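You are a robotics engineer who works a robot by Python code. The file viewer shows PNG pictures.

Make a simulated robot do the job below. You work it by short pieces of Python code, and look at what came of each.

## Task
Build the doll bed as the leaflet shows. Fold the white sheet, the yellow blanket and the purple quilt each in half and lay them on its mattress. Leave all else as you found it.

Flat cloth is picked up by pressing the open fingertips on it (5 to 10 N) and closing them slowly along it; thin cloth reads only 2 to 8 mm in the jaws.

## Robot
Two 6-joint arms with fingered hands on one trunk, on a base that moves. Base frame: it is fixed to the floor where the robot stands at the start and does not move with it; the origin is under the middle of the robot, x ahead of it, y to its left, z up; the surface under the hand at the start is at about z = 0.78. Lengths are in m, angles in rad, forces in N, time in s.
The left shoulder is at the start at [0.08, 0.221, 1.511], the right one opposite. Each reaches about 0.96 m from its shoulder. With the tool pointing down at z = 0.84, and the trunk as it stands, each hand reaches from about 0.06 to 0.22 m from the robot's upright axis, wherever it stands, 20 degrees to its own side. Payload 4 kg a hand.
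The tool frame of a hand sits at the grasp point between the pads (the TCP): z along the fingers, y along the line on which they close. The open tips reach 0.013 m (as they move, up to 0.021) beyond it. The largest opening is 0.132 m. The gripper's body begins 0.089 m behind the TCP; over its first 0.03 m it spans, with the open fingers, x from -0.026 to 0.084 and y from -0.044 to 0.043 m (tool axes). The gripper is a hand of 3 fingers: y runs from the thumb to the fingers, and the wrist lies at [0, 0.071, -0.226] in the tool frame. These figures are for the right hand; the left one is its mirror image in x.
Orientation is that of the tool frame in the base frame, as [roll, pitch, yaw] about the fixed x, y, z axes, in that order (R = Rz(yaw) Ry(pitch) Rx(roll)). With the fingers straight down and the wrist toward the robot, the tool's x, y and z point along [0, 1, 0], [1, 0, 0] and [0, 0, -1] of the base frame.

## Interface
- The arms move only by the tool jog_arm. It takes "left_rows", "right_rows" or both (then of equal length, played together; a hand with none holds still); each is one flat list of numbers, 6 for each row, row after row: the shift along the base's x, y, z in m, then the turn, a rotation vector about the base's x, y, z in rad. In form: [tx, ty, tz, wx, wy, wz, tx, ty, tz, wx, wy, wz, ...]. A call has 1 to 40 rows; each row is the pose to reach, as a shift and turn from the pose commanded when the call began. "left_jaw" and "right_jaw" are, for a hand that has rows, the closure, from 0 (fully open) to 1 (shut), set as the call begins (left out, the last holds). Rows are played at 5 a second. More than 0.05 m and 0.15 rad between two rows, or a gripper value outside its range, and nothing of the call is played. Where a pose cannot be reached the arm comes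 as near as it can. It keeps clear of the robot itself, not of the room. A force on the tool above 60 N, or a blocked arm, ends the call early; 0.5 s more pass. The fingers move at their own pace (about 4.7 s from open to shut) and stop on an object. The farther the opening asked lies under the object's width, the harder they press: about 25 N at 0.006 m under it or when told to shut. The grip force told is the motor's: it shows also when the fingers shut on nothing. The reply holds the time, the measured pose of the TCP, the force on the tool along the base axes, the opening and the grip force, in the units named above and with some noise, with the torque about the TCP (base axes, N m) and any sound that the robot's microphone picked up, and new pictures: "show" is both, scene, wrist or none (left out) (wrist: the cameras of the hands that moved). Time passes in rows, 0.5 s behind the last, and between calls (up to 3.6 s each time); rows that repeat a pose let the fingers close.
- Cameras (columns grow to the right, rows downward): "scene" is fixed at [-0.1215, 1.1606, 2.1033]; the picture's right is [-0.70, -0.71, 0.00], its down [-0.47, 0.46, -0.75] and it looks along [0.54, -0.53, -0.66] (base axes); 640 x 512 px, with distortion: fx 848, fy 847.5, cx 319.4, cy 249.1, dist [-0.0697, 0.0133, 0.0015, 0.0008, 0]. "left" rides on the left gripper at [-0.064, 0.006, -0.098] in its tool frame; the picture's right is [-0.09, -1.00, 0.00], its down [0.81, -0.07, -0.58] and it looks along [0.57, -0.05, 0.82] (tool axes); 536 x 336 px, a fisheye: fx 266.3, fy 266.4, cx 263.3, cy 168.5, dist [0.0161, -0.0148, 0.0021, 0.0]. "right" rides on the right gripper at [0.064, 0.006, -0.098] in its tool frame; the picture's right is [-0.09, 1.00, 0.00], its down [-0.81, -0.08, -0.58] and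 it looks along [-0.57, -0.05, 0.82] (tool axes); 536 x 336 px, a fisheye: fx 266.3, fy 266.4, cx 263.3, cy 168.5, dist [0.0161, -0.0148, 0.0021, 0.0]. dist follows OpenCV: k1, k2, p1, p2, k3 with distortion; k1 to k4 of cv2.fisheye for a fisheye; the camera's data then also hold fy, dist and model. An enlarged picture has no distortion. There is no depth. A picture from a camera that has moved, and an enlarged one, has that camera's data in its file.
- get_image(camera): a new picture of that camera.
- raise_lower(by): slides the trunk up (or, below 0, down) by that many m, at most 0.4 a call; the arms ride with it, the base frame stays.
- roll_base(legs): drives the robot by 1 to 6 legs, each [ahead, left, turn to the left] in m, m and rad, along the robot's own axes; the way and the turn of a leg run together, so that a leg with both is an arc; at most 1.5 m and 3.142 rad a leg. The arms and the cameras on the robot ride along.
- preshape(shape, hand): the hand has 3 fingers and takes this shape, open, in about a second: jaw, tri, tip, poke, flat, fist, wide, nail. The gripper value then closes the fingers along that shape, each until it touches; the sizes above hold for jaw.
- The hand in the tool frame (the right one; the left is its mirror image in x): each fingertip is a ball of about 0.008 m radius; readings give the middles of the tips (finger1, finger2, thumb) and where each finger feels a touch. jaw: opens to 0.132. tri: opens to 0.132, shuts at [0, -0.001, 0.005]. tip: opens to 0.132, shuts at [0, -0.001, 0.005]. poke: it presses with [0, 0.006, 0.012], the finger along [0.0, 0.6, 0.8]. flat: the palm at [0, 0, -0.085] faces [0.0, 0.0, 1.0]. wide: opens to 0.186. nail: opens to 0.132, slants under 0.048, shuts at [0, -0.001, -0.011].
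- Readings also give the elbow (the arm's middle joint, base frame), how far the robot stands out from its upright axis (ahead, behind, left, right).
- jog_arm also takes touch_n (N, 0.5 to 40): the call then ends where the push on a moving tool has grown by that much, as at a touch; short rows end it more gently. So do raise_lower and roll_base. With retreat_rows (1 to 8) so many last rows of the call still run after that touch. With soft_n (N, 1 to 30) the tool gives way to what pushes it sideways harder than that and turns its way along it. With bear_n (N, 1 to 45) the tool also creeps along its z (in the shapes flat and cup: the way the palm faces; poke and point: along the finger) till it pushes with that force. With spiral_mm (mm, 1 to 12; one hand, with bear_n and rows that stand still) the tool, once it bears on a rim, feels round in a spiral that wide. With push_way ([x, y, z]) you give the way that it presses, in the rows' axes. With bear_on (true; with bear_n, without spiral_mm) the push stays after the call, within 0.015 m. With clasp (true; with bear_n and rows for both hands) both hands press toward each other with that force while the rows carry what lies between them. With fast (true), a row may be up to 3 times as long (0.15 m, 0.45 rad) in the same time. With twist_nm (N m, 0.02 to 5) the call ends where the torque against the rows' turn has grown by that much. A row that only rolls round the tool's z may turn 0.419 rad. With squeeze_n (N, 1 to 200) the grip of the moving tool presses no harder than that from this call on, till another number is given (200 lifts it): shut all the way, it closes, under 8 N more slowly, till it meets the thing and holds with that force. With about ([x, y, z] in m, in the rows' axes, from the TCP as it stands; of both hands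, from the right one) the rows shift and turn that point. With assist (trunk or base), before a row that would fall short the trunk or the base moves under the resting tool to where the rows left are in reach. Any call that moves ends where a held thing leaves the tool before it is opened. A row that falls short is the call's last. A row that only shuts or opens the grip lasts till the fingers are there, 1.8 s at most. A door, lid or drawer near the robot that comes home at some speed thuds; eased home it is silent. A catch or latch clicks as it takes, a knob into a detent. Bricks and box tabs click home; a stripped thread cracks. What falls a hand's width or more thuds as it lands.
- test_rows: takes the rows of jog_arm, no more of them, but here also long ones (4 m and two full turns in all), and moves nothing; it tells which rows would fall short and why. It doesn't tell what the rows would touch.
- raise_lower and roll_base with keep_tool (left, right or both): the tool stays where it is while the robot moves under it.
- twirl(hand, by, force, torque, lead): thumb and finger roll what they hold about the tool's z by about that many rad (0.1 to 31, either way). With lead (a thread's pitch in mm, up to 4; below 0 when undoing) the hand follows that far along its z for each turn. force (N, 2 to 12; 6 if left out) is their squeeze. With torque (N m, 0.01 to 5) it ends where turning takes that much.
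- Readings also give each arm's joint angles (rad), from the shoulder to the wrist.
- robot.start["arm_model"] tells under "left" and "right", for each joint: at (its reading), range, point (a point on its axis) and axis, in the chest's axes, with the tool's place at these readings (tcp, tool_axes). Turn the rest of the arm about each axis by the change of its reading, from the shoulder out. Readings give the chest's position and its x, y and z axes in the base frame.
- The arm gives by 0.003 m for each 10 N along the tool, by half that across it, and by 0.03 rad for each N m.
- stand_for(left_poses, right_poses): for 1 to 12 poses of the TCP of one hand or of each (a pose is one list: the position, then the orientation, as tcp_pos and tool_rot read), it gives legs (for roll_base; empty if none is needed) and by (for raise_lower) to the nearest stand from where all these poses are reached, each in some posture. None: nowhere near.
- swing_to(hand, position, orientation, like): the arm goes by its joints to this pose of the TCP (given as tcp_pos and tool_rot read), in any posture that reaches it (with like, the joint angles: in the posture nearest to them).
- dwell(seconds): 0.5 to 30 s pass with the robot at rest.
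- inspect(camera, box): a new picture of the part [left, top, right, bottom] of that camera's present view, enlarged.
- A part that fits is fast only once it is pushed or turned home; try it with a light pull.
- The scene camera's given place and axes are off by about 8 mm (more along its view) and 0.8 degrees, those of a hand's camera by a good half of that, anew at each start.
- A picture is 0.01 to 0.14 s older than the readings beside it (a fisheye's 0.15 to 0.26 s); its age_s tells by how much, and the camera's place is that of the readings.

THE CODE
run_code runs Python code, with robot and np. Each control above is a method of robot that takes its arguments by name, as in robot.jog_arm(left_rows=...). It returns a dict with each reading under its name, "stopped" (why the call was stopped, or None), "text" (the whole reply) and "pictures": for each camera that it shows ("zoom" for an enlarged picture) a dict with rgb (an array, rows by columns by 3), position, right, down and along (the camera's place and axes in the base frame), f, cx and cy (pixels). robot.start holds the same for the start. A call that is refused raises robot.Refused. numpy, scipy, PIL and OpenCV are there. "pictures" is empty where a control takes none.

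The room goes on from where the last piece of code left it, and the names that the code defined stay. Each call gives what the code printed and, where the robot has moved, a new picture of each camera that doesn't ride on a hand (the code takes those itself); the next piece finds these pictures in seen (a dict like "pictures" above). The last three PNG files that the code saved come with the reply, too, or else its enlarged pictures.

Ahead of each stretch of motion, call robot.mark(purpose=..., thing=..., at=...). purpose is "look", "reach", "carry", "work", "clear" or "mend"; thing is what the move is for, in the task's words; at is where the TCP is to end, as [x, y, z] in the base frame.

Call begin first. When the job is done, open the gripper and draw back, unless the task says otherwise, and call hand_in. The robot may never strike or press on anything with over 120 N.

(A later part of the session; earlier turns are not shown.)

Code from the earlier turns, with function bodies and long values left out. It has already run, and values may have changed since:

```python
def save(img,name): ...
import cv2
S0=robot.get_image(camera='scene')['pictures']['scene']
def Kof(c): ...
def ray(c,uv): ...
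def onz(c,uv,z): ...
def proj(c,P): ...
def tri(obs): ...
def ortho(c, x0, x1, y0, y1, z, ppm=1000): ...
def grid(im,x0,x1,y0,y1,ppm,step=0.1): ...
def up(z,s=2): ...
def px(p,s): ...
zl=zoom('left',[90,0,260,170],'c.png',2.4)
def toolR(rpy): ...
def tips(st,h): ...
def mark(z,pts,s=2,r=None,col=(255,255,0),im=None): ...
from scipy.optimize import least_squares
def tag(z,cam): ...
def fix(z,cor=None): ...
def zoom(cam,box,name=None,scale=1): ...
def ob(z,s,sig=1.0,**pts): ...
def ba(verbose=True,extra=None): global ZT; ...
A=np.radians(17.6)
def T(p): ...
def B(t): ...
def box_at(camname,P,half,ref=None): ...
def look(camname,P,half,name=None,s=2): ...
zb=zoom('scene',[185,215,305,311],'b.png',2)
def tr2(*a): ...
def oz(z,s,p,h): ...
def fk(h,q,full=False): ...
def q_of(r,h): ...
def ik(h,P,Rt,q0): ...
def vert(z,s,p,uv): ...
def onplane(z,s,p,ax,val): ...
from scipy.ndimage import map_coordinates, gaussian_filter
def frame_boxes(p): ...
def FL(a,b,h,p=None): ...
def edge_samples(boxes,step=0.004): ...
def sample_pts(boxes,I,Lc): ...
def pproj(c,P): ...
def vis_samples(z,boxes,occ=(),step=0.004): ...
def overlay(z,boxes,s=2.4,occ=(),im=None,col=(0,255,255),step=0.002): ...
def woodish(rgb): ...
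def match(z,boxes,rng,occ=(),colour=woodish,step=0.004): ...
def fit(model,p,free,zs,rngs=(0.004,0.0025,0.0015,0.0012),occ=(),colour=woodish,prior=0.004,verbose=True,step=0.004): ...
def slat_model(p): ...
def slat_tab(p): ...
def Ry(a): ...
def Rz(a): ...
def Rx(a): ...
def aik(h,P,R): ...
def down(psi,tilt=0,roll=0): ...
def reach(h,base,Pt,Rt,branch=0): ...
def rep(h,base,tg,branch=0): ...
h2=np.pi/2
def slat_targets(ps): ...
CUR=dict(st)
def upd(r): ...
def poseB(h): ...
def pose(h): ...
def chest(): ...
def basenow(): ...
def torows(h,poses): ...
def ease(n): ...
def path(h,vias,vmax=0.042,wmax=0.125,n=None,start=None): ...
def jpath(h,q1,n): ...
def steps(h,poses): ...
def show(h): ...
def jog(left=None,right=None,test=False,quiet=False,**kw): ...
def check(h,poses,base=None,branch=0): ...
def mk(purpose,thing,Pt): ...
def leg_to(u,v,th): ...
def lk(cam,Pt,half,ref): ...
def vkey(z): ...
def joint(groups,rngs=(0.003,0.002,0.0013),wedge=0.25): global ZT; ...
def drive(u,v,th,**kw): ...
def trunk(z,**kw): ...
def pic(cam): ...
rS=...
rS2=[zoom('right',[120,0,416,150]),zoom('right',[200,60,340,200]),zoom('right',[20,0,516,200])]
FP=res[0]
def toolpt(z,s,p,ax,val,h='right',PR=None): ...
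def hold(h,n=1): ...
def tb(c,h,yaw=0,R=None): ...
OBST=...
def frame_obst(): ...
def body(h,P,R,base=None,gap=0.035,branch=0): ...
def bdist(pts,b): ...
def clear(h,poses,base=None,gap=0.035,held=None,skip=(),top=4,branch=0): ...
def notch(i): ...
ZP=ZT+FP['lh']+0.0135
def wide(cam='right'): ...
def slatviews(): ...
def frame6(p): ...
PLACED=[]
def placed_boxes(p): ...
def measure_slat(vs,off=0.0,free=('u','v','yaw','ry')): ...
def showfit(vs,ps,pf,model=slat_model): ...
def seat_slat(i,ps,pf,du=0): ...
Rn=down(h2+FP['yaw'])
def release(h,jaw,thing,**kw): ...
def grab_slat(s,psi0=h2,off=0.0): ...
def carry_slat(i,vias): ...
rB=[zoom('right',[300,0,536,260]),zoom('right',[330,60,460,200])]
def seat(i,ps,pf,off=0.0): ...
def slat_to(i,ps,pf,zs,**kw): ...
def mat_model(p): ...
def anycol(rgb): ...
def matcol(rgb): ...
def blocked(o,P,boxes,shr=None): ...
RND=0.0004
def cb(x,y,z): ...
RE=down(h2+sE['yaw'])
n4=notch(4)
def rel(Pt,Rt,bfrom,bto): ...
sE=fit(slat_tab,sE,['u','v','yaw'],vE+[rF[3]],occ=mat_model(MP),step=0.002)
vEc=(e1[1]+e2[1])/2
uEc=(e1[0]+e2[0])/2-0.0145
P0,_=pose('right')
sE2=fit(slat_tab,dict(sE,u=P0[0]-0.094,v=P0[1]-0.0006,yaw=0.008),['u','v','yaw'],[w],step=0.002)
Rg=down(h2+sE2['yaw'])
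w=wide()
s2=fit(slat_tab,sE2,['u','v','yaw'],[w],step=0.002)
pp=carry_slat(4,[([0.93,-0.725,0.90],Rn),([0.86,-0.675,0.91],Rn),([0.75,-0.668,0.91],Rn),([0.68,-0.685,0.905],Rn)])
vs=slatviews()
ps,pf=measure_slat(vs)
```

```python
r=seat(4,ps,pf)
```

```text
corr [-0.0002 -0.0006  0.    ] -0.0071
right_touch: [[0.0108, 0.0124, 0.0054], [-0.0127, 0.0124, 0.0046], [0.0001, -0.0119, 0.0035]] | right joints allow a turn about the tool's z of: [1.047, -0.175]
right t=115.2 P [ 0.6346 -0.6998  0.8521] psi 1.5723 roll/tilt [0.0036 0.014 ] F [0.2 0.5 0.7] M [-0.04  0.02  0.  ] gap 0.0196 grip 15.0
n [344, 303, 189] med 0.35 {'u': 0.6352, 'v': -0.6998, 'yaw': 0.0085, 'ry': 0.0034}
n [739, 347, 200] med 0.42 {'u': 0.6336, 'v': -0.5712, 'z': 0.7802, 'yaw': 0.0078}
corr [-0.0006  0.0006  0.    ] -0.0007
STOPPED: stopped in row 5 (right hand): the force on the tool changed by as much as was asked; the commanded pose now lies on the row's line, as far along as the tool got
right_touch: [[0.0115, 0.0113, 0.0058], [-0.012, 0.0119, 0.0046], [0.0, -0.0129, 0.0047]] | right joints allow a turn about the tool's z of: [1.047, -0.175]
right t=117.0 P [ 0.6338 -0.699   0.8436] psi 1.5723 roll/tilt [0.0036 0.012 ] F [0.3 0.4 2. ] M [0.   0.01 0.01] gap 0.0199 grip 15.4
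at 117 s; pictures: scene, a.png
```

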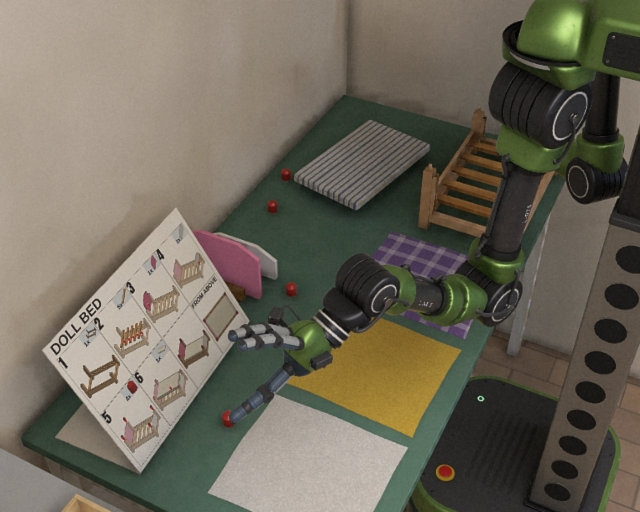

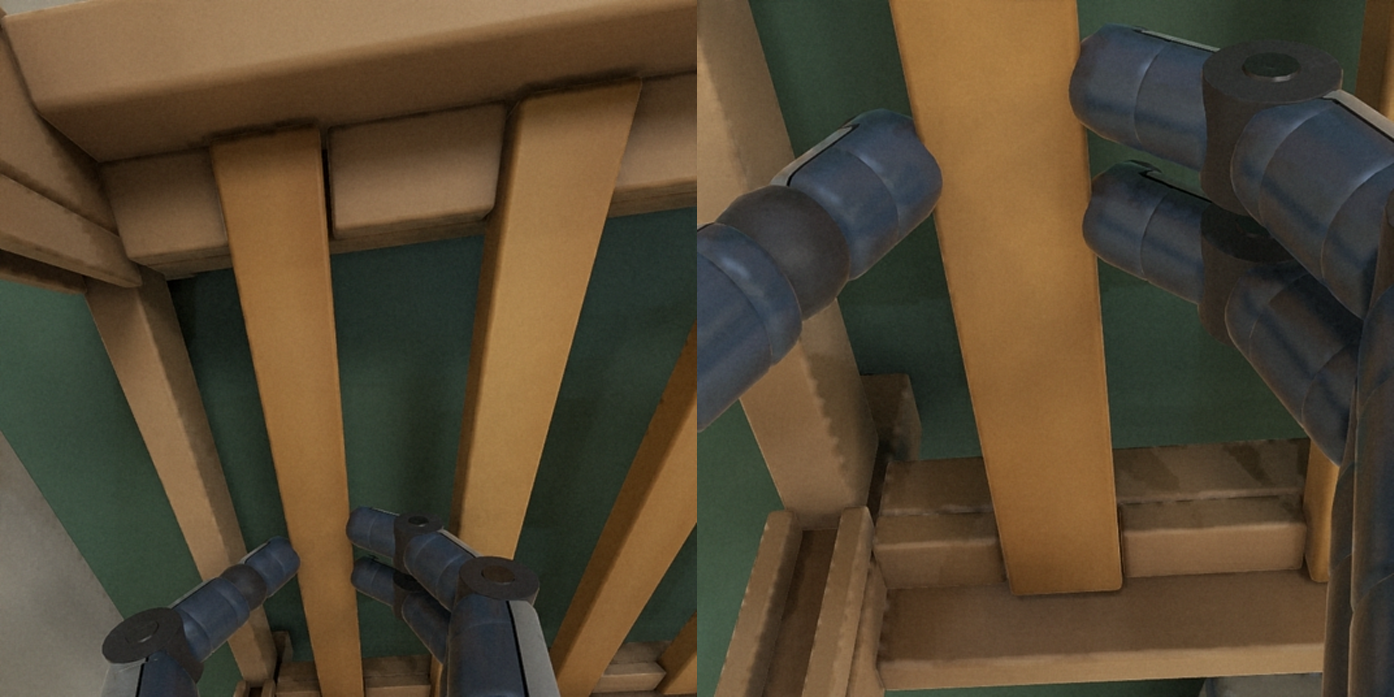

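```python
PLACED.append(4)
S3=(0.27,0.03,0.5); R90=down(h2)
hb=T(FL(0,FP['pb'],0)); fb=T(FL(0,-FP['pb'],0)); print(hb,fb)
for zc,tg in [(1.34,{'pink':([1.0585,0.014,0.905],R90),'grey':([1.0585,-0.056,0.845],R90)}),
  (1.41,{'pinkup':([1.0585,0.014,0.975],R90)}),
  (1.55,{'hbup':([hb[0],hb[1],1.075],Rn),'hb':([hb[0],hb[1],0.945],Rn),'fbup':([fb[0],fb[1],0.97],Rn),'fb':([fb[0],fb[1],0.885],Rn)}),
  (1.48,{'hbup':([hb[0],hb[1],1.075],Rn),'hb':([hb[0],hb[1],0.945],Rn),'fbup':([fb[0],fb[1],0.97],Rn),'fb':([fb[0],fb[1],0.885],Rn)})]:
    b=S3+(zc,); print(b); rep('right',b,tg)
    for k,p in tg.items(): print(k,end=''); clear('right',[p],b,top=4,gap=0.024,skip=(k[:4],))
```

```text
[ 0.6325 -0.3909  0.781 ] [ 0.6351 -0.7511  0.781 ]
(0.27, 0.03, 0.5, 1.34)
pink     m=0.11 q=[ 0.17  0.83  0.89 -0.7  -1.9  -1.41] elbow=[ 0.73 -0.03  1.12] wrist=[1.06 0.08 1.13]
grey     m=0.26 q=[ 0.27  0.75  0.86 -0.69 -1.75 -1.42] elbow=[ 0.72 -0.06  1.09] wrist=[1.06 0.01 1.07]
pink  clear: [('leaflet', 'finger', 0.004, 0), ('leaflet', 'palm', 0.016, 0), ('leaflet', 'wrist', 0.034, 0), ('leaflet', 'fore', 0.043, 0)]
grey  clear: [('pink', 'finger', 0.004, 0), ('leaflet', 'wrist', 0.023, 0), ('leaflet', 'fore', 0.032, 0), ('pink', 'palm', 0.035, 0)]
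(0.27, 0.03, 0.5, 1.41)
pinkup   m=0.11 q=[ 0.17  0.83  0.89 -0.7  -1.9  -1.41] elbow=[ 0.73 -0.03  1.19] wrist=[1.06 0.08 1.2 ]
pinkup  clear: [('leaflet', 'finger', 0.007, 0), ('leaflet', 'palm', 0.049, 0), ('wall', 'wrist', 0.072, 0), ('wall', 'fore', 0.081, 0)]
(0.27, 0.03, 0.5, 1.55)
hbup     m=0.28 q=[ 1.31 -0.24  2.29 -0.46 -1.5  -2.48] elbow=[ 0.41 -0.09  1.18] wrist=[ 0.63 -0.32  1.3 ]
hb       m=0.56 q=[ 1.31 -0.3   1.95 -0.51 -1.15 -2.29] elbow=[ 0.39 -0.07  1.18] wrist=[ 0.63 -0.32  1.17]
fbup     m=0.12 q=[ 1.74  0.62  0.85 -0.28 -0.81 -2.69] elbow=[ 0.53 -0.36  1.27] wrist=[ 0.63 -0.68  1.2 ]
fb       out
hbup  clear: [('postNL', 'finger', 0.117, 0), ('postFL', 'finger', 0.117, 0), ('railN', 'finger', 0.229, 0), ('railF', 'finger', 0.229, 0)]
hb  clear: [('postNL', 'cam', 0.055, 0), ('postFL', 'finger', 0.076, 0), ('postNL', 'finger', 0.076, 0), ('postFL', 'palm', 0.091, 0)]
fbup  clear: [('sidewall', 'finger', 0.063, 0), ('sidewall', 'palm', 0.081, 0), ('postNR', 'finger', 0.083, 0), ('postFR', 'finger', 0.083, 0)]
fbout of reach 0
  clear: []
(0.27, 0.03, 0.5, 1.48)
hbup     m=0.14 q=[ 1.31 -0.14  2.43 -0.46 -1.72 -2.59] elbow=[ 0.44 -0.12  1.1 ] wrist=[ 0.63 -0.32  1.3 ]
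hb       m=0.42 q=[ 1.31 -0.29  2.15 -0.47 -1.33 -2.4 ] elbow=[ 0.4  -0.08  1.11] wrist=[ 0.63 -0.32  1.17]
fbup     m=0.12 q=[ 1.74  0.59  1.1  -0.24 -1.03 -2.77] elbow=[ 0.52 -0.35  1.19] wrist=[ 0.63 -0.68  1.2 ]
fb       m=0.12 q=[ 1.74  0.64  0.77 -0.3  -0.76 -2.67] elbow=[ 0.53 -0.37  1.2 ] wrist=[ 0.63 -0.68  1.11]
hbup  clear: [('postNL', 'finger', 0.117, 0), ('postFL', 'finger', 0.117, 0), ('railN', 'finger', 0.229, 0), ('railF', 'finger', 0.229, 0)]
hb  clear: [('postNL', 'cam', 0.055, 0), ('postFL', 'finger', 0.076, 0), ('postNL', 'finger', 0.076, 0), ('postFL', 'palm', 0.091, 0)]
fbup  clear: [('sidewall', 'finger', 0.063, 0), ('sidewall', 'palm', 0.081, 0), ('postNR', 'finger', 0.083, 0), ('postFR', 'finger', 0.083, 0)]
fb  clear: [('postNR', 'cam', 0.042, 0), ('sidewall', 'finger', 0.063, 0), ('postNR', 'finger', 0.076, 0), ('postFR', 'finger', 0.076, 0)]
at 117 s; pictures: none, as the robot has not moved
```

```python
release('right',0.77,'slat')
RB=down(h2,0,-0.05); b=basenow()
Pp,Rp=rel([1.052,0.005,0.98],RB,b,S3); P0,_=pose('right'); print(Pp)
pp=path('right',[(P0+[0.003,0.003,0.05],None),([0.68,-0.67,0.94],Rn),([0.85,-0.645,0.97],down(h2-0.25)),(Pp,Rp)])
check('right',pp); clear('right',pp,top=4,gap=0.03)
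# clearance while driving
for t in np.linspace(0,1,6):
    bb=(b[0]+(S3[0]-b[0])*t+0.02*4*t*(1-t),b[1]+(S3[1]-b[1])*t,b[2]+(S3[2]-b[2])*t,b[3])
    clear('right',[rel(Pp,Rp,bb,b)],bb,top=2,gap=0.024)
```

```text
left_mean force: [-0.95, -0.04, -5.98] | right_mean force: [0.18, 0.61, 1.29] | right joints allow a turn about the tool's z of: [1.047, -0.175]
right t=118.3 P [ 0.6336 -0.6989  0.8432] psi 1.5723 roll/tilt [0.0036 0.014 ] F [0.4 0.8 0.7] M [-0.09  0.07 -0.01] gap 0.0287 grip 0.0
[ 1.0444 -0.6427  0.98  ]
right rows 14 min margin 0.01 min elbow z 1.03
  clear: [('postNL', 'elbow', 0.03, 5), ('postNR', 'cam', 0.038, 0), ('postNL', 'upper', 0.043, 5), ('postFR', 'finger', 0.048, 4)]
  clear: [('wall', 'wrist', 0.058, 0), ('wall', 'fore', 0.067, 0)]
  clear: [('wall', 'wrist', 0.035, 0), ('wall', 'fore', 0.044, 0)]
  clear: [('wall', 'wrist', 0.025, 0), ('wall', 'fore', 0.034, 0)]
  clear: [('wall', 'wrist', 0.029, 0), ('wall', 'fore', 0.038, 0)]
  clear: [('wall', 'wrist', 0.047, 0), ('wall', 'fore', 0.056, 0)]
  clear: [('leaflet', 'finger', 0.022, 0), ('pink', 'finger', 0.041, 0)]
at 118 s; pictures: scene
```

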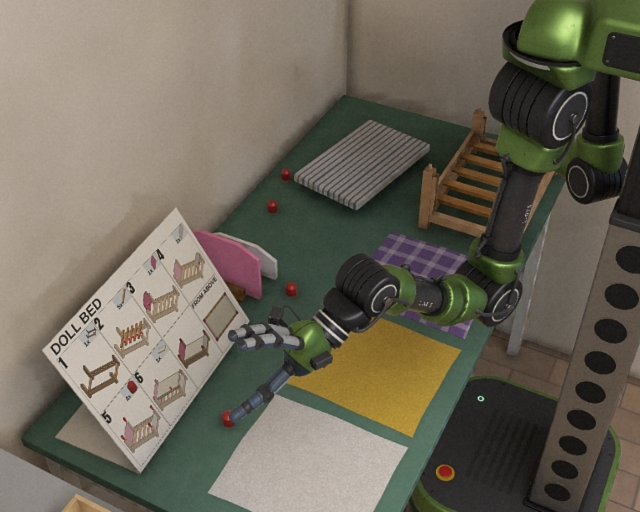

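```python
Pp,Rp=rel([0.955,-0.09,0.935],down(h2+0.1),b,S3); P0,_=pose('right'); print(Pp)
pp=path('right',[(P0+[0.003,0.003,0.05],None),([0.68,-0.665,0.925],Rn),([0.80,-0.665,0.935],down(h2-0.15)),(Pp,Rp)])
ok=check('right',pp); clear('right',pp,top=4,gap=0.03)
for t in np.linspace(0,1,5):
    bb=(b[0]+(S3[0]-b[0])*t+0.02*4*t*(1-t),b[1]+(S3[1]-b[1])*t,b[2]+(S3[2]-b[2])*t,b[3])
    clear('right',[rel(Pp,Rp,bb,b)],bb,top=2,gap=0.024)
assert ok
mk('reach','pink headboard',[1.0585,0.014,0.905])
r=jog(right=pp,right_jaw=0.815)
drive(*S3); show('right'); show('left')
Rb=pic('right'); vB=[wide(),zoom('right',[300,30,500,260])]; save(up(vB[0],2),'a.png'); save(up(vB[1],2),'b.png')
```

```text
[ 0.9138 -0.6798  0.935 ]
right rows 11 min margin 0.10 min elbow z 1.03
  clear: [('postNL', 'elbow', 0.031, 5), ('postFR', 'finger', 0.033, 5), ('postNR', 'cam', 0.038, 0), ('postNL', 'upper', 0.044, 5)]
  clear: [('mattress', 'finger', 0.093, 0), ('postNL', 'elbow', 0.107, 0)]
  clear: [('postFL', 'elbow', 0.066, 0), ('postFL', 'fore', 0.075, 0)]
  clear: [('postFL', 'elbow', 0.077, 0), ('postFL', 'fore', 0.088, 0)]
  clear: [('mattress', 'finger', 0.122, 0), ('postFL', 'elbow', 0.153, 0)]
  clear: [('grey', 'finger', 0.055, 0), ('pink', 'finger', 0.061, 0)]
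right joints allow a turn about the tool's z of: [0.175, -1.396]
right t=121.0 P [ 0.9142 -0.6806  0.9349] psi 1.1730 roll/tilt [0.0036 0.    ] F [-0.6  0.3  0.1] M [-0.04 -0.09  0.01] gap 0.0234 grip 0.0
stopped None base [0.273  0.0278 0.4879 1.4099] odo [0.2523, 0.1118, 0.792]
right t=123.9 P [ 0.9553 -0.1011  0.9345] psi 1.6602 roll/tilt [-0.0016  0.    ] F [-0.1 -0.6  0.5] M [0.09 0.   0.  ] gap 0.0234 grip 0.0
left t=123.9 P [0.2033 0.8383 1.1809] psi -1.5044 roll/tilt [-0.      2.3546] F [-1.6  0.1 -5.7] M [ 0.89  0.02 -0.22] gap 0.1319 grip 0.0
at 124 s; pictures: scene, a.png, b.png
```

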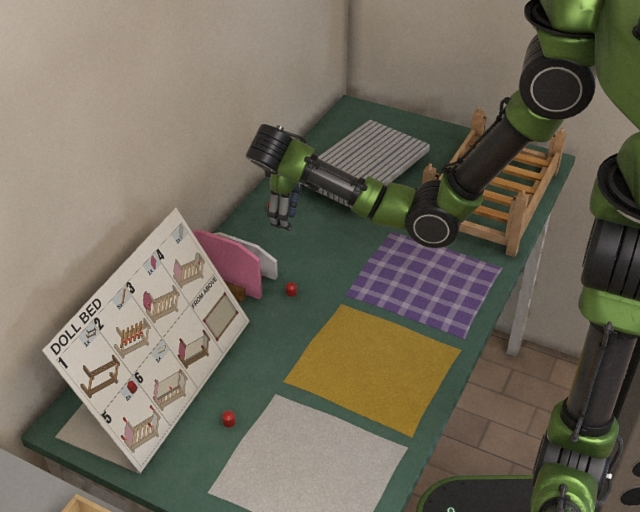

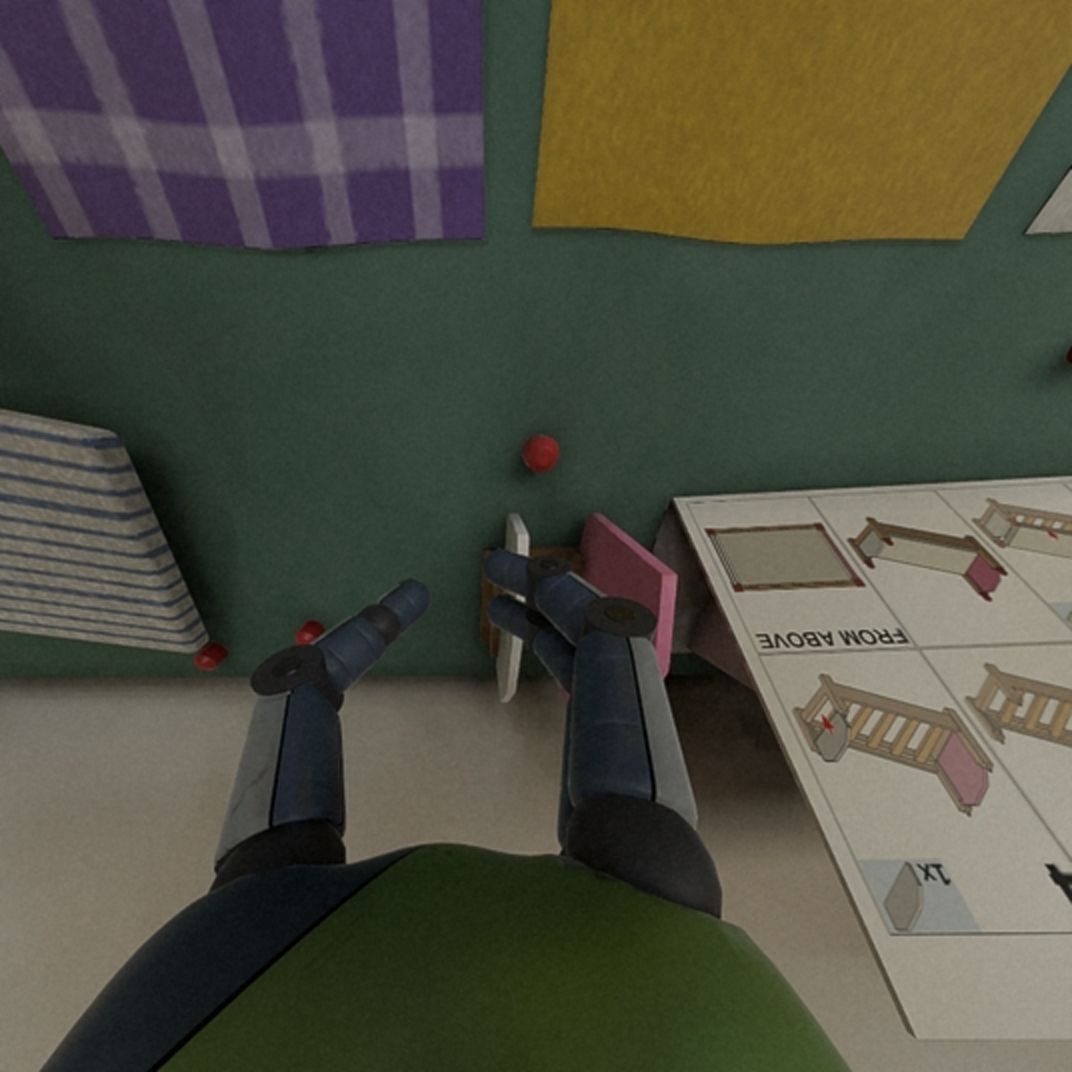

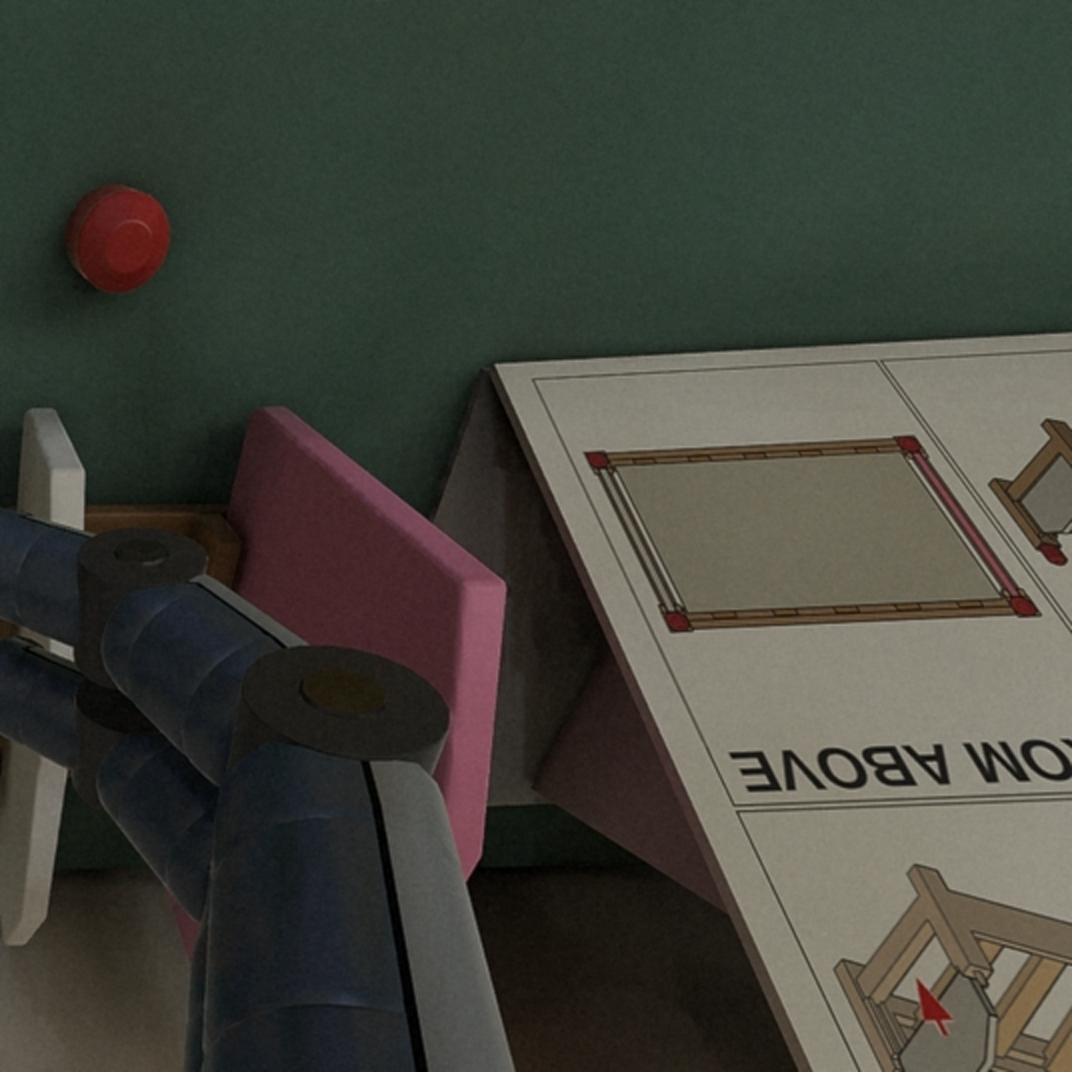

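```python
def board_R(p): return Rz(A+p['yaw'])@Ry(p['ry'])@Rx(p['rx'])
def board_geo(p,step=0.003,counts=None):
    """origin: middle of the top edge. returns sample points, tangents, two face normals"""
    L,H,hs,t,th=p['L']/2-RND,p['H'],p['hs'],p['t'],p['th']/2-RND
    poly=np.array([(-L,-H+RND),(L,-H+RND),(L,-hs-RND),(t,-RND),(-t,-RND),(-L,-hs-RND)])
    cnt=[64,int(round((p['H0']-0.025)/step)),17,32,17,int(round((p['H0']-0.025)/step))]
    Pn=[];Tn=[];N1=[];N2=[];ns=[]
    for i in range(6):
        a,b_=poly[i],poly[(i+1)%6]; d=(b_-a)/np.linalg.norm(b_-a); n=np.array([d[1],0,-d[0]]); ns.append(n)
        for s in (-1,1):
            for f in (np.arange(cnt[i])+1.5)/(cnt[i]+2):
                q=a+(b_-a)*f; Pn.append([q[0],s*th,q[1]]);Tn.append([d[0],0,d[1]]);N1.append(n);N2.append([0,s,0])
    for i in (2,3,4,5):
        for f in (-0.5,0,0.5):
            Pn.append([poly[i][0],f*th,poly[i][1]]);Tn.append([0,1,0]);N1.append(ns[i]);N2.append(ns[i-1])
    R=board_R(p); o=B([p['u'],p['v'],p['z']])
    return o+np.array(Pn)@R.T,np.array(Tn)@R.T,np.array(N1)@R.T,np.array(N2)@R.T
def board_box(p,full=False):
    R=board_R(p); o=B([p['u'],p['v'],p['z']]); hs=p['hs']
    return [(o+R@[0,0,-(p['H']+hs)/2],np.array([p['L']/2,p['th']/2,(p['H']-hs)/2]),R),(o+R@[0,0,-hs/2],np.array([p['t']+0.01,p['th']/2,hs/2]),R)]
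def geo_vis(z,g,occ=()):
    c=fix(z); P,Tn,N1,N2=g; d=c['position']-P
    v1=(d*N1).sum(1)>0; v2=(d*N2).sum(1)>0
    uv,dep=pproj(c,P); Hh,W=z['rgb'].shape[:2]
    ok=(v1|v2)&(dep>0.02)&(uv[:,0]>6)&(uv[:,0]<W-6)&(uv[:,1]>6)&(uv[:,1]<Hh-6)
    if len(occ): ok&=~blocked(c['position'],P,occ)
    t=pproj(c,P+0.001*Tn)[0]-uv; t/=np.linalg.norm(t,axis=1)[:,None]+1e-12
    return np.where(ok)[0],uv,np.c_[-t[:,1],t[:,0]],dep,v1^v2
def find_edges(z,uv,n,dep,rng,colour,sil=None):
    if 'sm' not in z: z['sm']=gaussian_filter(np.log(z['rgb'].astype(float)+12),(0.7,0.7,0))
    w=np.clip(rng*z['f']/dep,2,25); ss=np.linspace(-1,1,41); tt=np.c_[n[:,1],-n[:,0]]
    def prof(off):
        out=0
        for k in (-1.5,0,1.5):
            X=uv[:,None,:]+n[:,None,:]*(ss[None,:]*w[:,None]+off)[...,None]+k*tt[:,None,:]
            out=out+np.stack([map_coordinates(z['sm'][...,ch],[X[...,1],X[...,0]],order=1,mode='nearest') for ch in range(3)],-1)
        return out/3
    g=np.linalg.norm(prof(0.7)-prof(-0.7),axis=-1)
    k=np.argmax(g*(1-0.4*ss**2),1); ar=np.arange(len(k))
    wts=np.maximum(g-0.7*g[ar,k][:,None],0)*(np.abs(np.arange(41)[None]-k[:,None])<=np.maximum(2,30/w)[:,None])
    tgt=uv+n*((wts*ss).sum(1)/(wts.sum(1)+1e-12)*w)[:,None]
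    def colat(d):
        X=np.round(tgt+n*d).astype(int); Hh,W=z['rgb'].shape[:2]
        return colour(z['rgb'][np.clip(X[:,1],0,Hh-1),np.clip(X[:,0],0,W-1)])
    return tgt,(g[ar,k]>0.06)&(k>1)&(k<39)&(colat(2.5)|colat(-2.5))
def fitgeo(geo,p,free,zs,colour,occ=(),rngs=(0.004,0.002,0.0012),prior={},silonly=False):
    p=dict(p);p0=dict(p)
    for rng in rngs:
        g=geo(p); ms=[]
        for z in zs:
            I,uv,n,dep,sil=geo_vis(z,g,occ)
            if silonly: I=I[sil[I]]
            if not len(I): continue
            tgt,ok=find_edges(z,uv[I],n[I],dep[I],rng,colour); I=I[ok]
            ms.append((fix(z),I,tgt[ok],n[I],dep[I],np.where(sil[I],1,0.5)))
        def f(x):
            q=dict(p);q.update(zip(free,x));P=geo(q)[0]; r=[]
            for c,I,tgt,n,dep,wt in ms: r.append(wt*((pproj(c,P[I])[0]-tgt)*n).sum(1)/np.hypot(0.5,0.0003*c['f']/dep))
            r.append([(q[k]-p0[k])/prior.get(k,0.04 if k in('yaw','rx','ry') else 0.004) for k in free]); return np.concatenate(r)
        s=least_squares(f,[p[k] for k in free],loss='cauchy',x_scale=0.001,max_nfev=25); p.update(zip(free,s.x))
    print('n',[len(m[1]) for m in ms],'med',np.round(np.median(np.abs(s.fun)),2),{k:round(float(p[k]),4) for k in free}); return p
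def overgeo(z,g,s=2,im=None,occ=(),col=(0,255,255)):
    if im is None: im=up(z,s).copy()
    I,uv,n,dep,sil=geo_vis(z,g,occ)
    for q in (uv[I]+0.5)*s-0.5: cv2.circle(im,(int(round(q[0]*16)),int(round(q[1]*16))),18,col,-1,cv2.LINE_AA,4)
    return im
def pinkish(rgb):
    r,g,b=[rgb[...,k].astype(float) for k in range(3)]; return (r>1.3*g)&(b>0.95*g)
def greyish(rgb):
    r,g,b=[rgb[...,k].astype(float) for k in range(3)]; return (r>0.88*g)&(r<1.2*g)&(b>0.75*g)&(g>65)
BP=dict(u=1.0585,v=0.0138,z=0.925,yaw=0.0,rx=0,ry=0,L=0.195,H=0.137,H0=0.137,hs=0.025,t=0.049,th=0.0085)
BG=dict(BP,v=-0.056,z=0.865,H=0.077,H0=0.077)
fr=['u','v','z','yaw','rx','L','H','hs','t','th']
BP=fitgeo(board_geo,BP,fr,[zb,zl,rB[0],vB[1],rS[3],rS2[2]],pinkish)
BG=fitgeo(board_geo,BG,fr,[zb,zl,rB[0],vB[1],rS[3],rS2[2]],greyish,occ=board_box(BP))
save(overgeo(zb,board_geo(BG),im=overgeo(zb,board_geo(BP)),occ=board_box(BP)),'a.png'); save(overgeo(rB[0],board_geo(BG),im=overgeo(rB[0],board_geo(BP))),'b.png')
```

```text
n [204, 115, 178, 117, 264, 103] med 0.43 {'u': 1.0559, 'v': 0.0147, 'z': 0.9273, 'yaw': 0.001, 'rx': -0.0033, 'L': 0.192, 'H': 0.14, 'hs': 0.0249, 't': 0.0486, 'th': 0.0092}
n [154, 233, 107, 120, 168, 194] med 0.43 {'u': 1.0569, 'v': -0.0554, 'z': 0.867, 'yaw': 0.0032, 'rx': -0.0055, 'L': 0.1936, 'H': 0.0793, 'hs': 0.0252, 't': 0.0481, 'th': 0.0096}
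at 124 s; pictures: a.png, b.png
```

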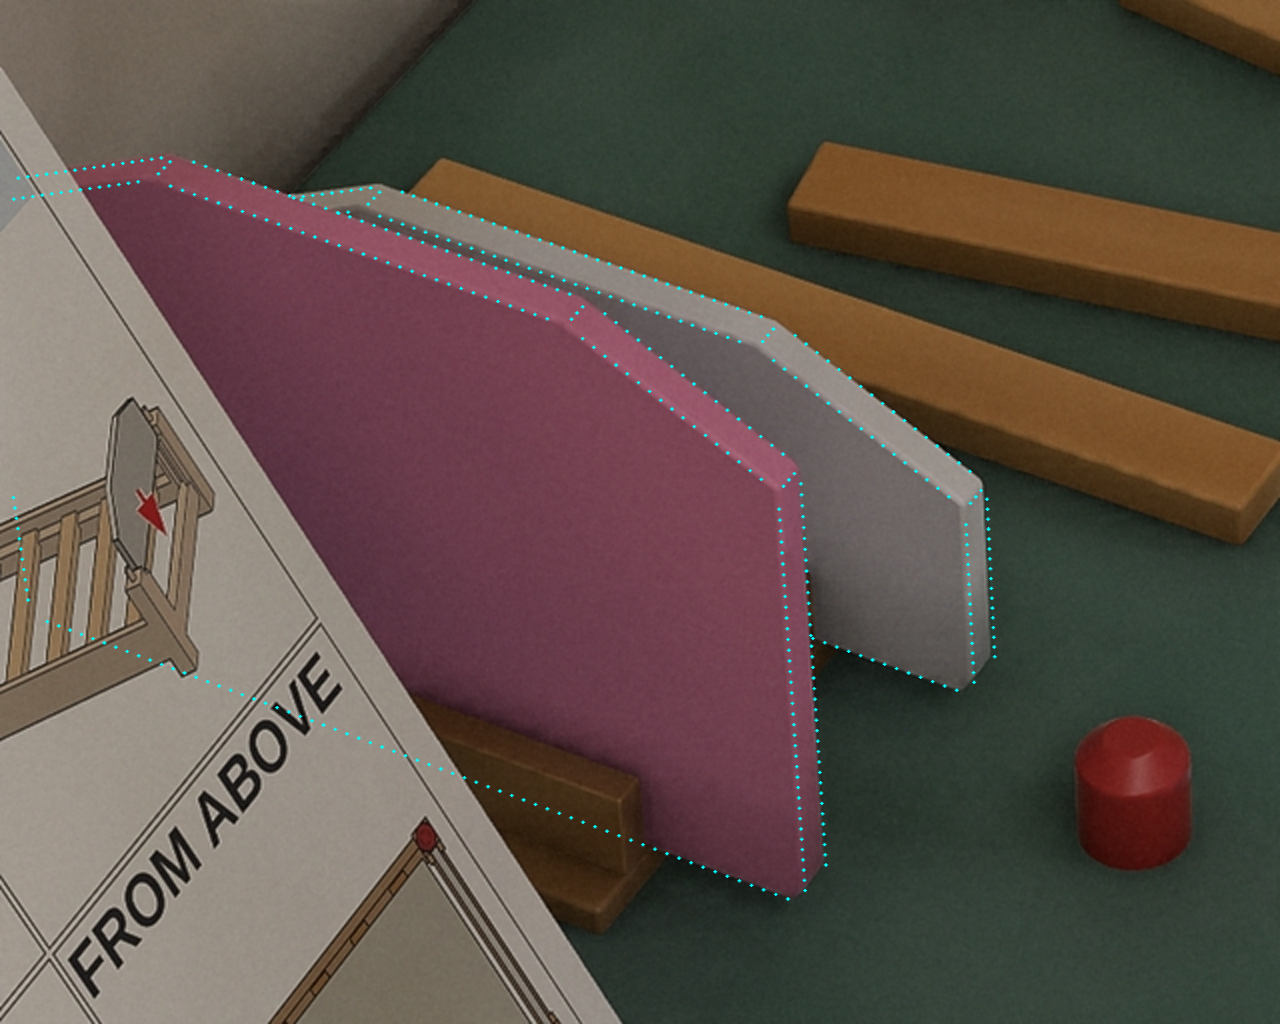

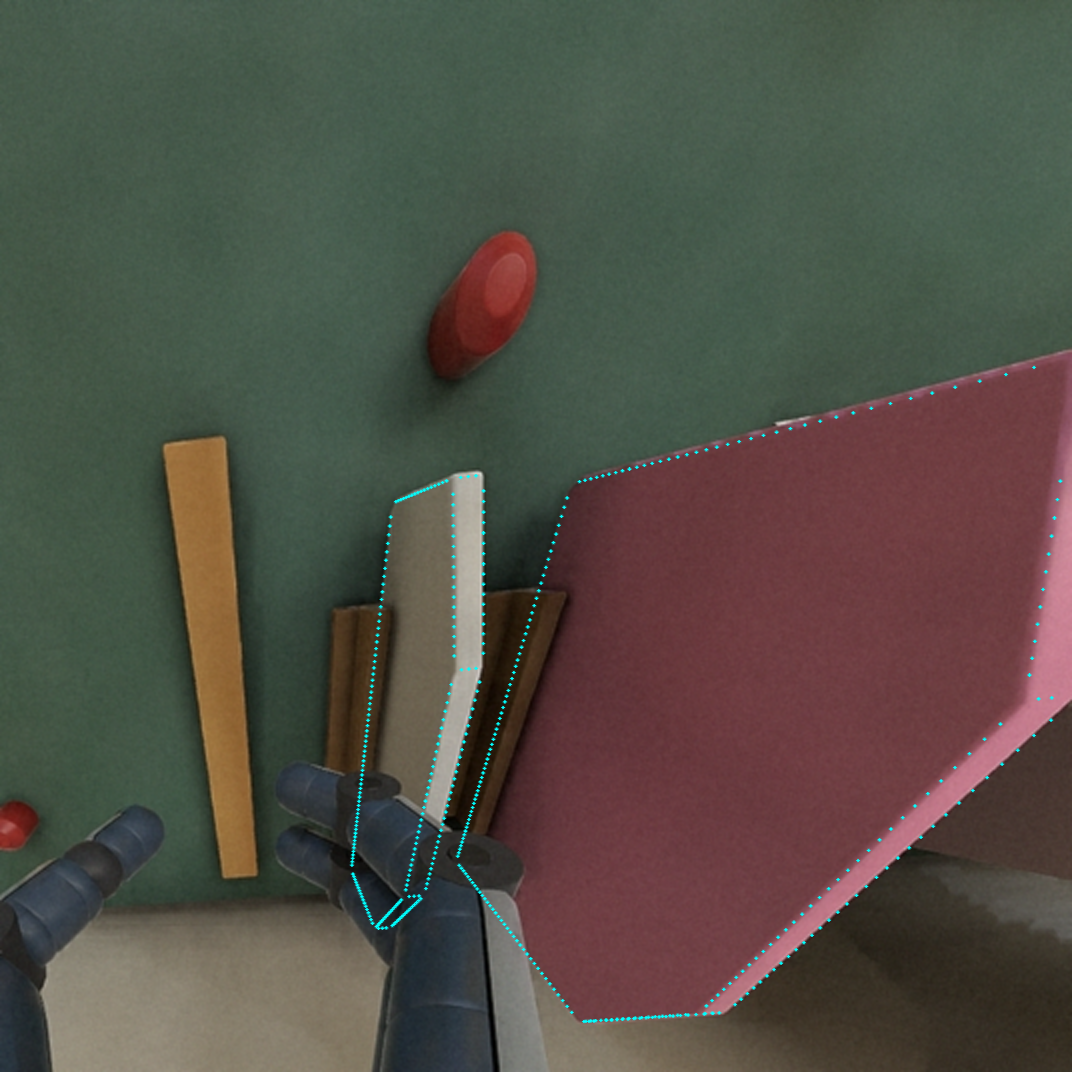

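```python
BD=dict(L=0.194,hs=0.025,t=0.0485,th=0.009); BP.update(BD,H=0.140,H0=0.14); BG.update(BD,H=0.080,H0=0.08)
pp=path('right',[([1.01,-0.035,0.965],down(h2+0.03,0,-0.04)),([1.0565,0.0145,0.96],RB)])
check('right',pp); clear('right',pp,gap=0.023)
r=jog(right=pp)
vB=[wide(),zoom('right',[150,0,386,240])]
p1=fitgeo(board_geo,BP,['u','v','yaw'],vB,pinkish)
save(overgeo(vB[0],board_geo(p1)),'a.png')
```

```text
right rows 6 min margin 0.04 min elbow z 1.08
  clear: [('leaflet', 'finger', 0.008, 5), ('pink', 'finger', 0.022, 5), ('leaflet', 'palm', 0.047, 5), ('grey', 'finger', 0.061, 0)]
right joints allow a turn about the tool's z of: [0.349, -1.571]
right t=125.7 P [1.0559 0.0151 0.9603] psi 1.5691 roll/tilt [-0.0506  0.002 ] F [ 0.3 -0.2  0.7] M [0.05 0.03 0.01] gap 0.0234 grip 0.0
n [278, 194] med 0.45 {'u': 1.0573, 'v': 0.0163, 'yaw': 0.0074}
at 126 s; pictures: scene, a.png
```

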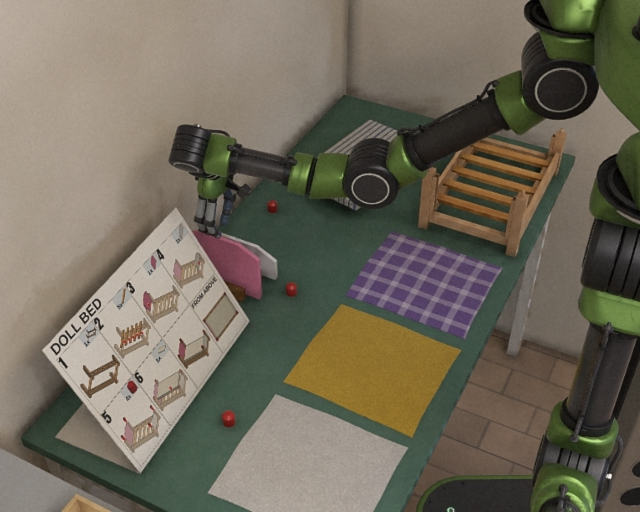

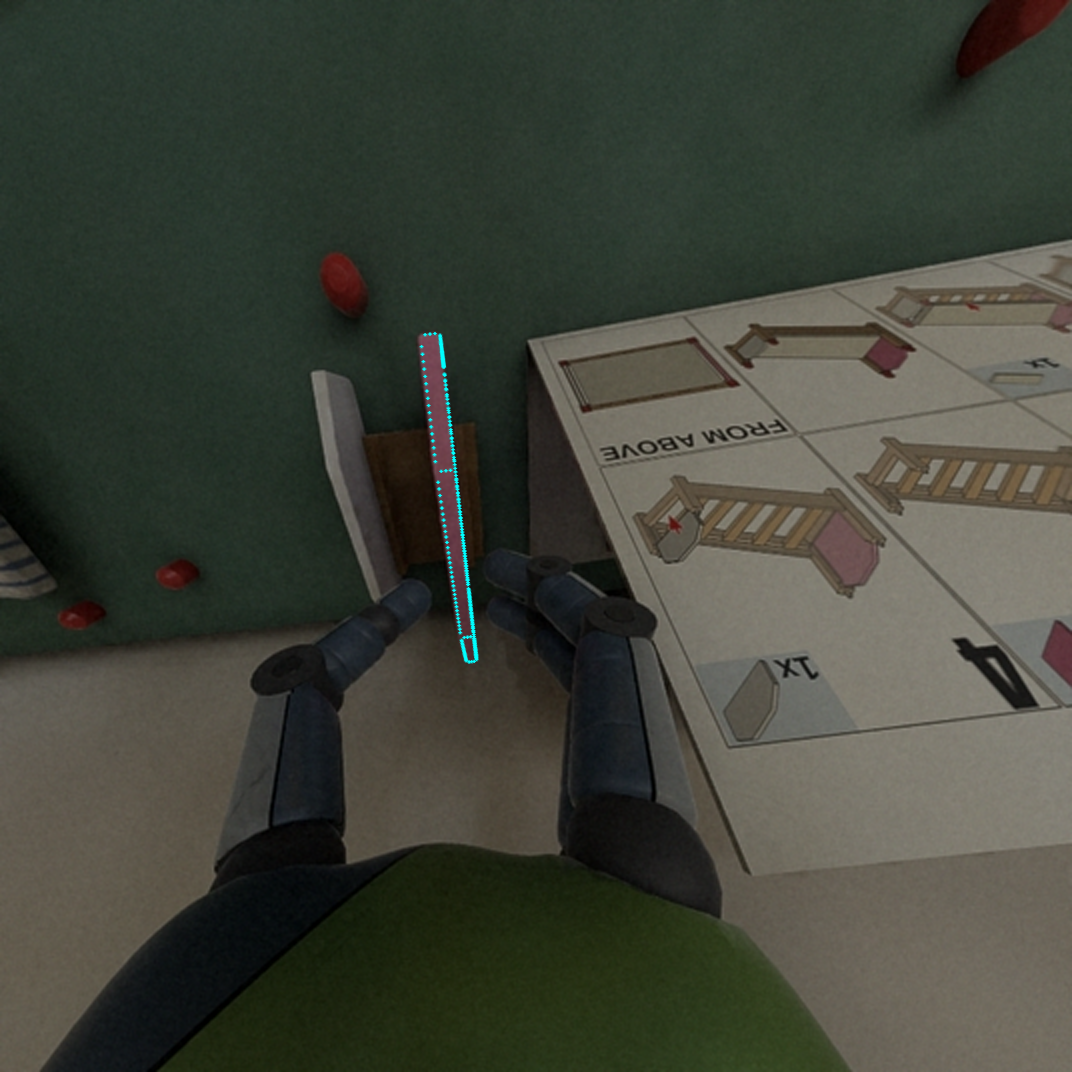

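```python
trunk(1.358); show('right')
r=jog(right=hold('right',1),right_jaw=1.0,squeeze_n=22)
print(r['right_fingertips'])
vG=[wide(),zoom('right',[150,0,386,240])]; save(up(vG[0],2),'a.png')
```

```text
stopped None base [0.2732 0.0289 0.4879 1.3583]
right t=126.9 P [1.0565 0.0148 0.9092] psi 1.5712 roll/tilt [-0.0486  0.    ] F [-0.7  0.3  0.6] M [-0.05 -0.11  0.03] gap 0.0234 grip 0.1
left_mean force: [-0.56, -0.56, -6.07] | right_mean force: [-0.5, 0.26, 0.94] | right_touch: [[0.0109, 0.0042, 0.0052], [-0.0123, 0.0038, 0.0053], [0.0003, -0.0049, 0.0034]] | right joints allow a turn about the tool's z of: [0.175, -1.571]
right t=129.0 P [1.0559 0.015  0.9084] psi 1.5713 roll/tilt [-0.0506 -0.002 ] F [-0.1  0.9  0.8] M [-0.04 -0.03  0.  ] gap 0.0049 grip 22.0
[[0.0129, 0.0095, 0.0052], [-0.0124, 0.0094, 0.0055], [-0.0004, -0.011, 0.0035]]
at 129 s; pictures: scene, a.png
```

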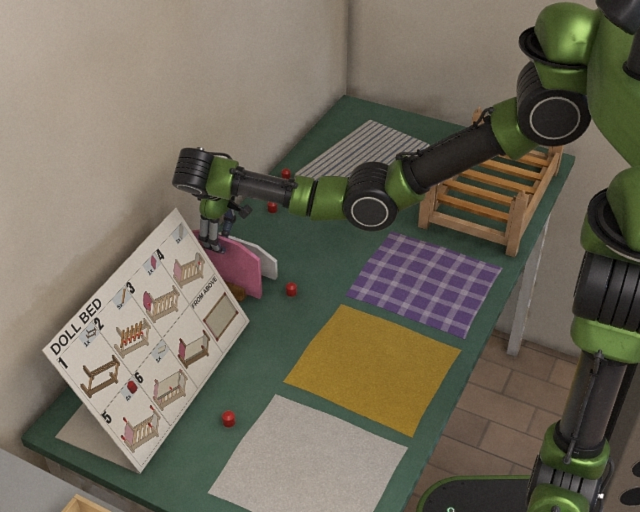

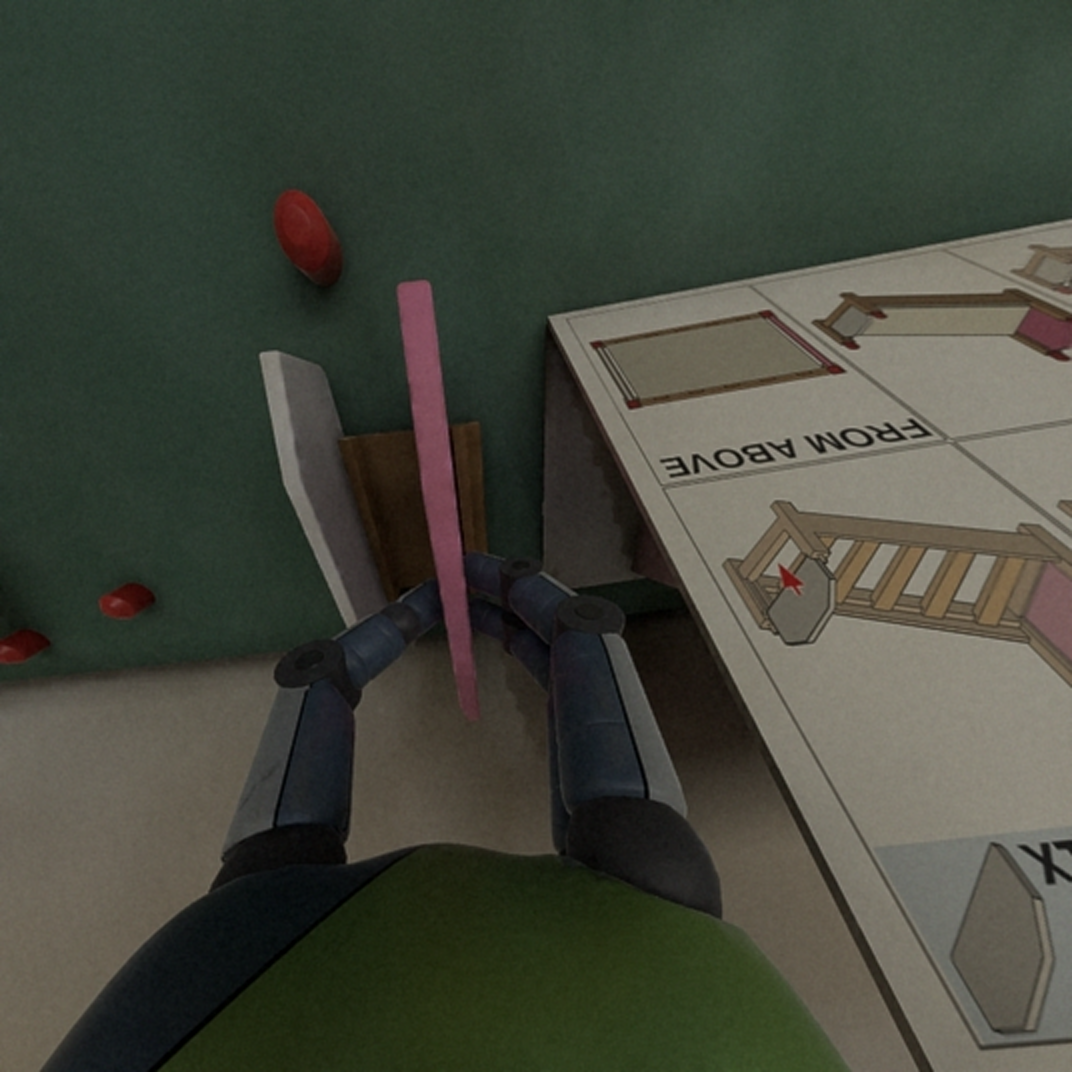

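```python
mk('carry','pink headboard',[hb[0],hb[1],0.95])
trunk(1.40); show('right')
zz=lk('scene',[1.04,-0.01,0.86],0.13,S0); save(up(zz,1.6),'a.png')
```

```text
stopped None base [0.2737 0.0289 0.4879 1.3999]
right t=130.4 P [1.0559 0.0147 0.9509] psi 1.5712 roll/tilt [-0.0486  0.    ] F [-0.   0.3 -2.6] M [-0.07  0.01 -0.01] gap 0.0049 grip 21.9
at 130 s; pictures: scene, a.png
```

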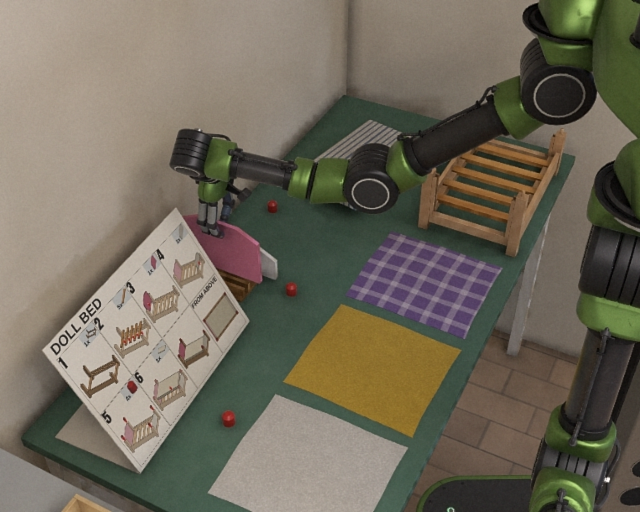

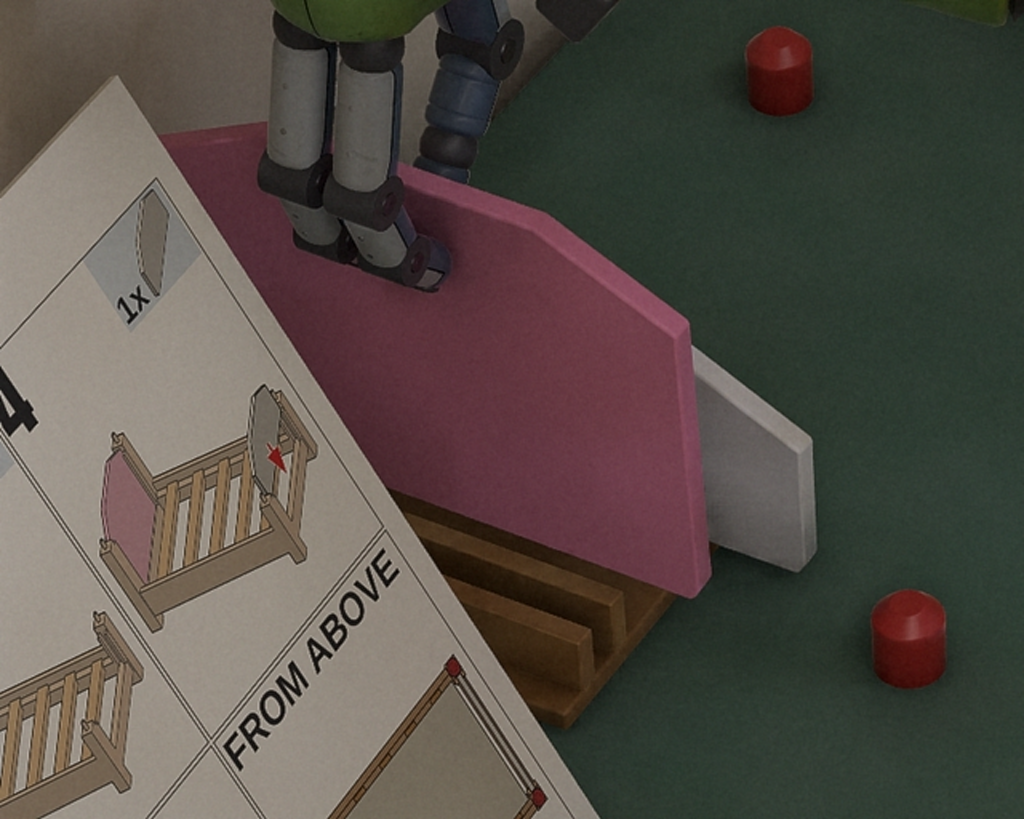

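```python
trunk(1.53); show('right')
GB=0.9273-0.9087   # board top above TCP
def held_board(H,roll=-0.05):
    return [(x,-np.sin(roll)*0*zz_,zz_,0.005) for x in (-0.092,-0.05,0,0.05,0.092) for zz_ in np.linspace(0.01,H-GB-0.005,4)]
RBn=down(h2+FP['yaw'],0,-0.05); zb0=FP['z']+FP['hL']+0.006+BP['H']-GB
pp=path('right',[([0.93,-0.09,1.095],RBn),([0.70,-0.29,1.10],RBn),([hb[0],hb[1]+0.012,1.097],RBn),([hb[0],hb[1],zb0],RBn)],vmax=0.036)
check('right',pp); clear('right',pp,gap=0.008,held=held_board(0.14),skip=('pink',)); print(zb0)
r=jog(right=pp); del OBST['pink']
def boardviews(c,H):
    sv=[lk('scene',[c[0]+du,c[1],pose('right')[0][2]-H*0.62],0.085,S0) for du in (-0.06,0.06)]
    return sv,[wide(),zoom('right',[100,0,436,120]),zoom('right',[170,130,360,290])]
sv,hv=boardviews(hb,0.14)
save(np.hstack([up(z,1.2) for z in sv[::-1]]),'a.png'); save(up(hv[0],2),'b.png'); save(np.hstack([up(z,1.3) for z in hv[1:]]),'c.png')
```

```text
stopped None base [0.2739 0.029  0.4879 1.53  ]
right t=132.6 P [1.0557 0.0154 1.0805] psi 1.5692 roll/tilt [-0.0486 -0.    ] F [-0.3  1.1 -1.9] M [-0.19 -0.04  0.  ] gap 0.0049 grip 22.1
right rows 19 min margin -0.07 min elbow z 1.15
  clear: [('postFL', 'held', -0.0, 17), ('postNL', 'held', 0.0, 18), ('wall', 'held', 0.041, 0), ('leaflet', 'held', 0.059, 0)]
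1.0766762585990577
right_touch: [[0.0105, 0.0035, 0.0053], [-0.0122, 0.0048, 0.0047], [-0.0002, -0.005, 0.0042]] | right hand out of reach, approached as far as the arm can: row 4 (row 4: joint 5 at its end (1 is at the shoulder); short by 0.032 m and 0.0 rad) | right joints allow a turn about the tool's z of: [0.0, -1.571]
right t=134.0 P [ 0.9989 -0.0334  1.0885] psi 1.5793 roll/tilt [-0.0506 -0.002 ] F [ 0.3  0.6 -1.3] M [-0.11  0.06 -0.01] gap 0.0049 grip 21.9
at 134 s; pictures: scene, a.png, b.png, c.png
```

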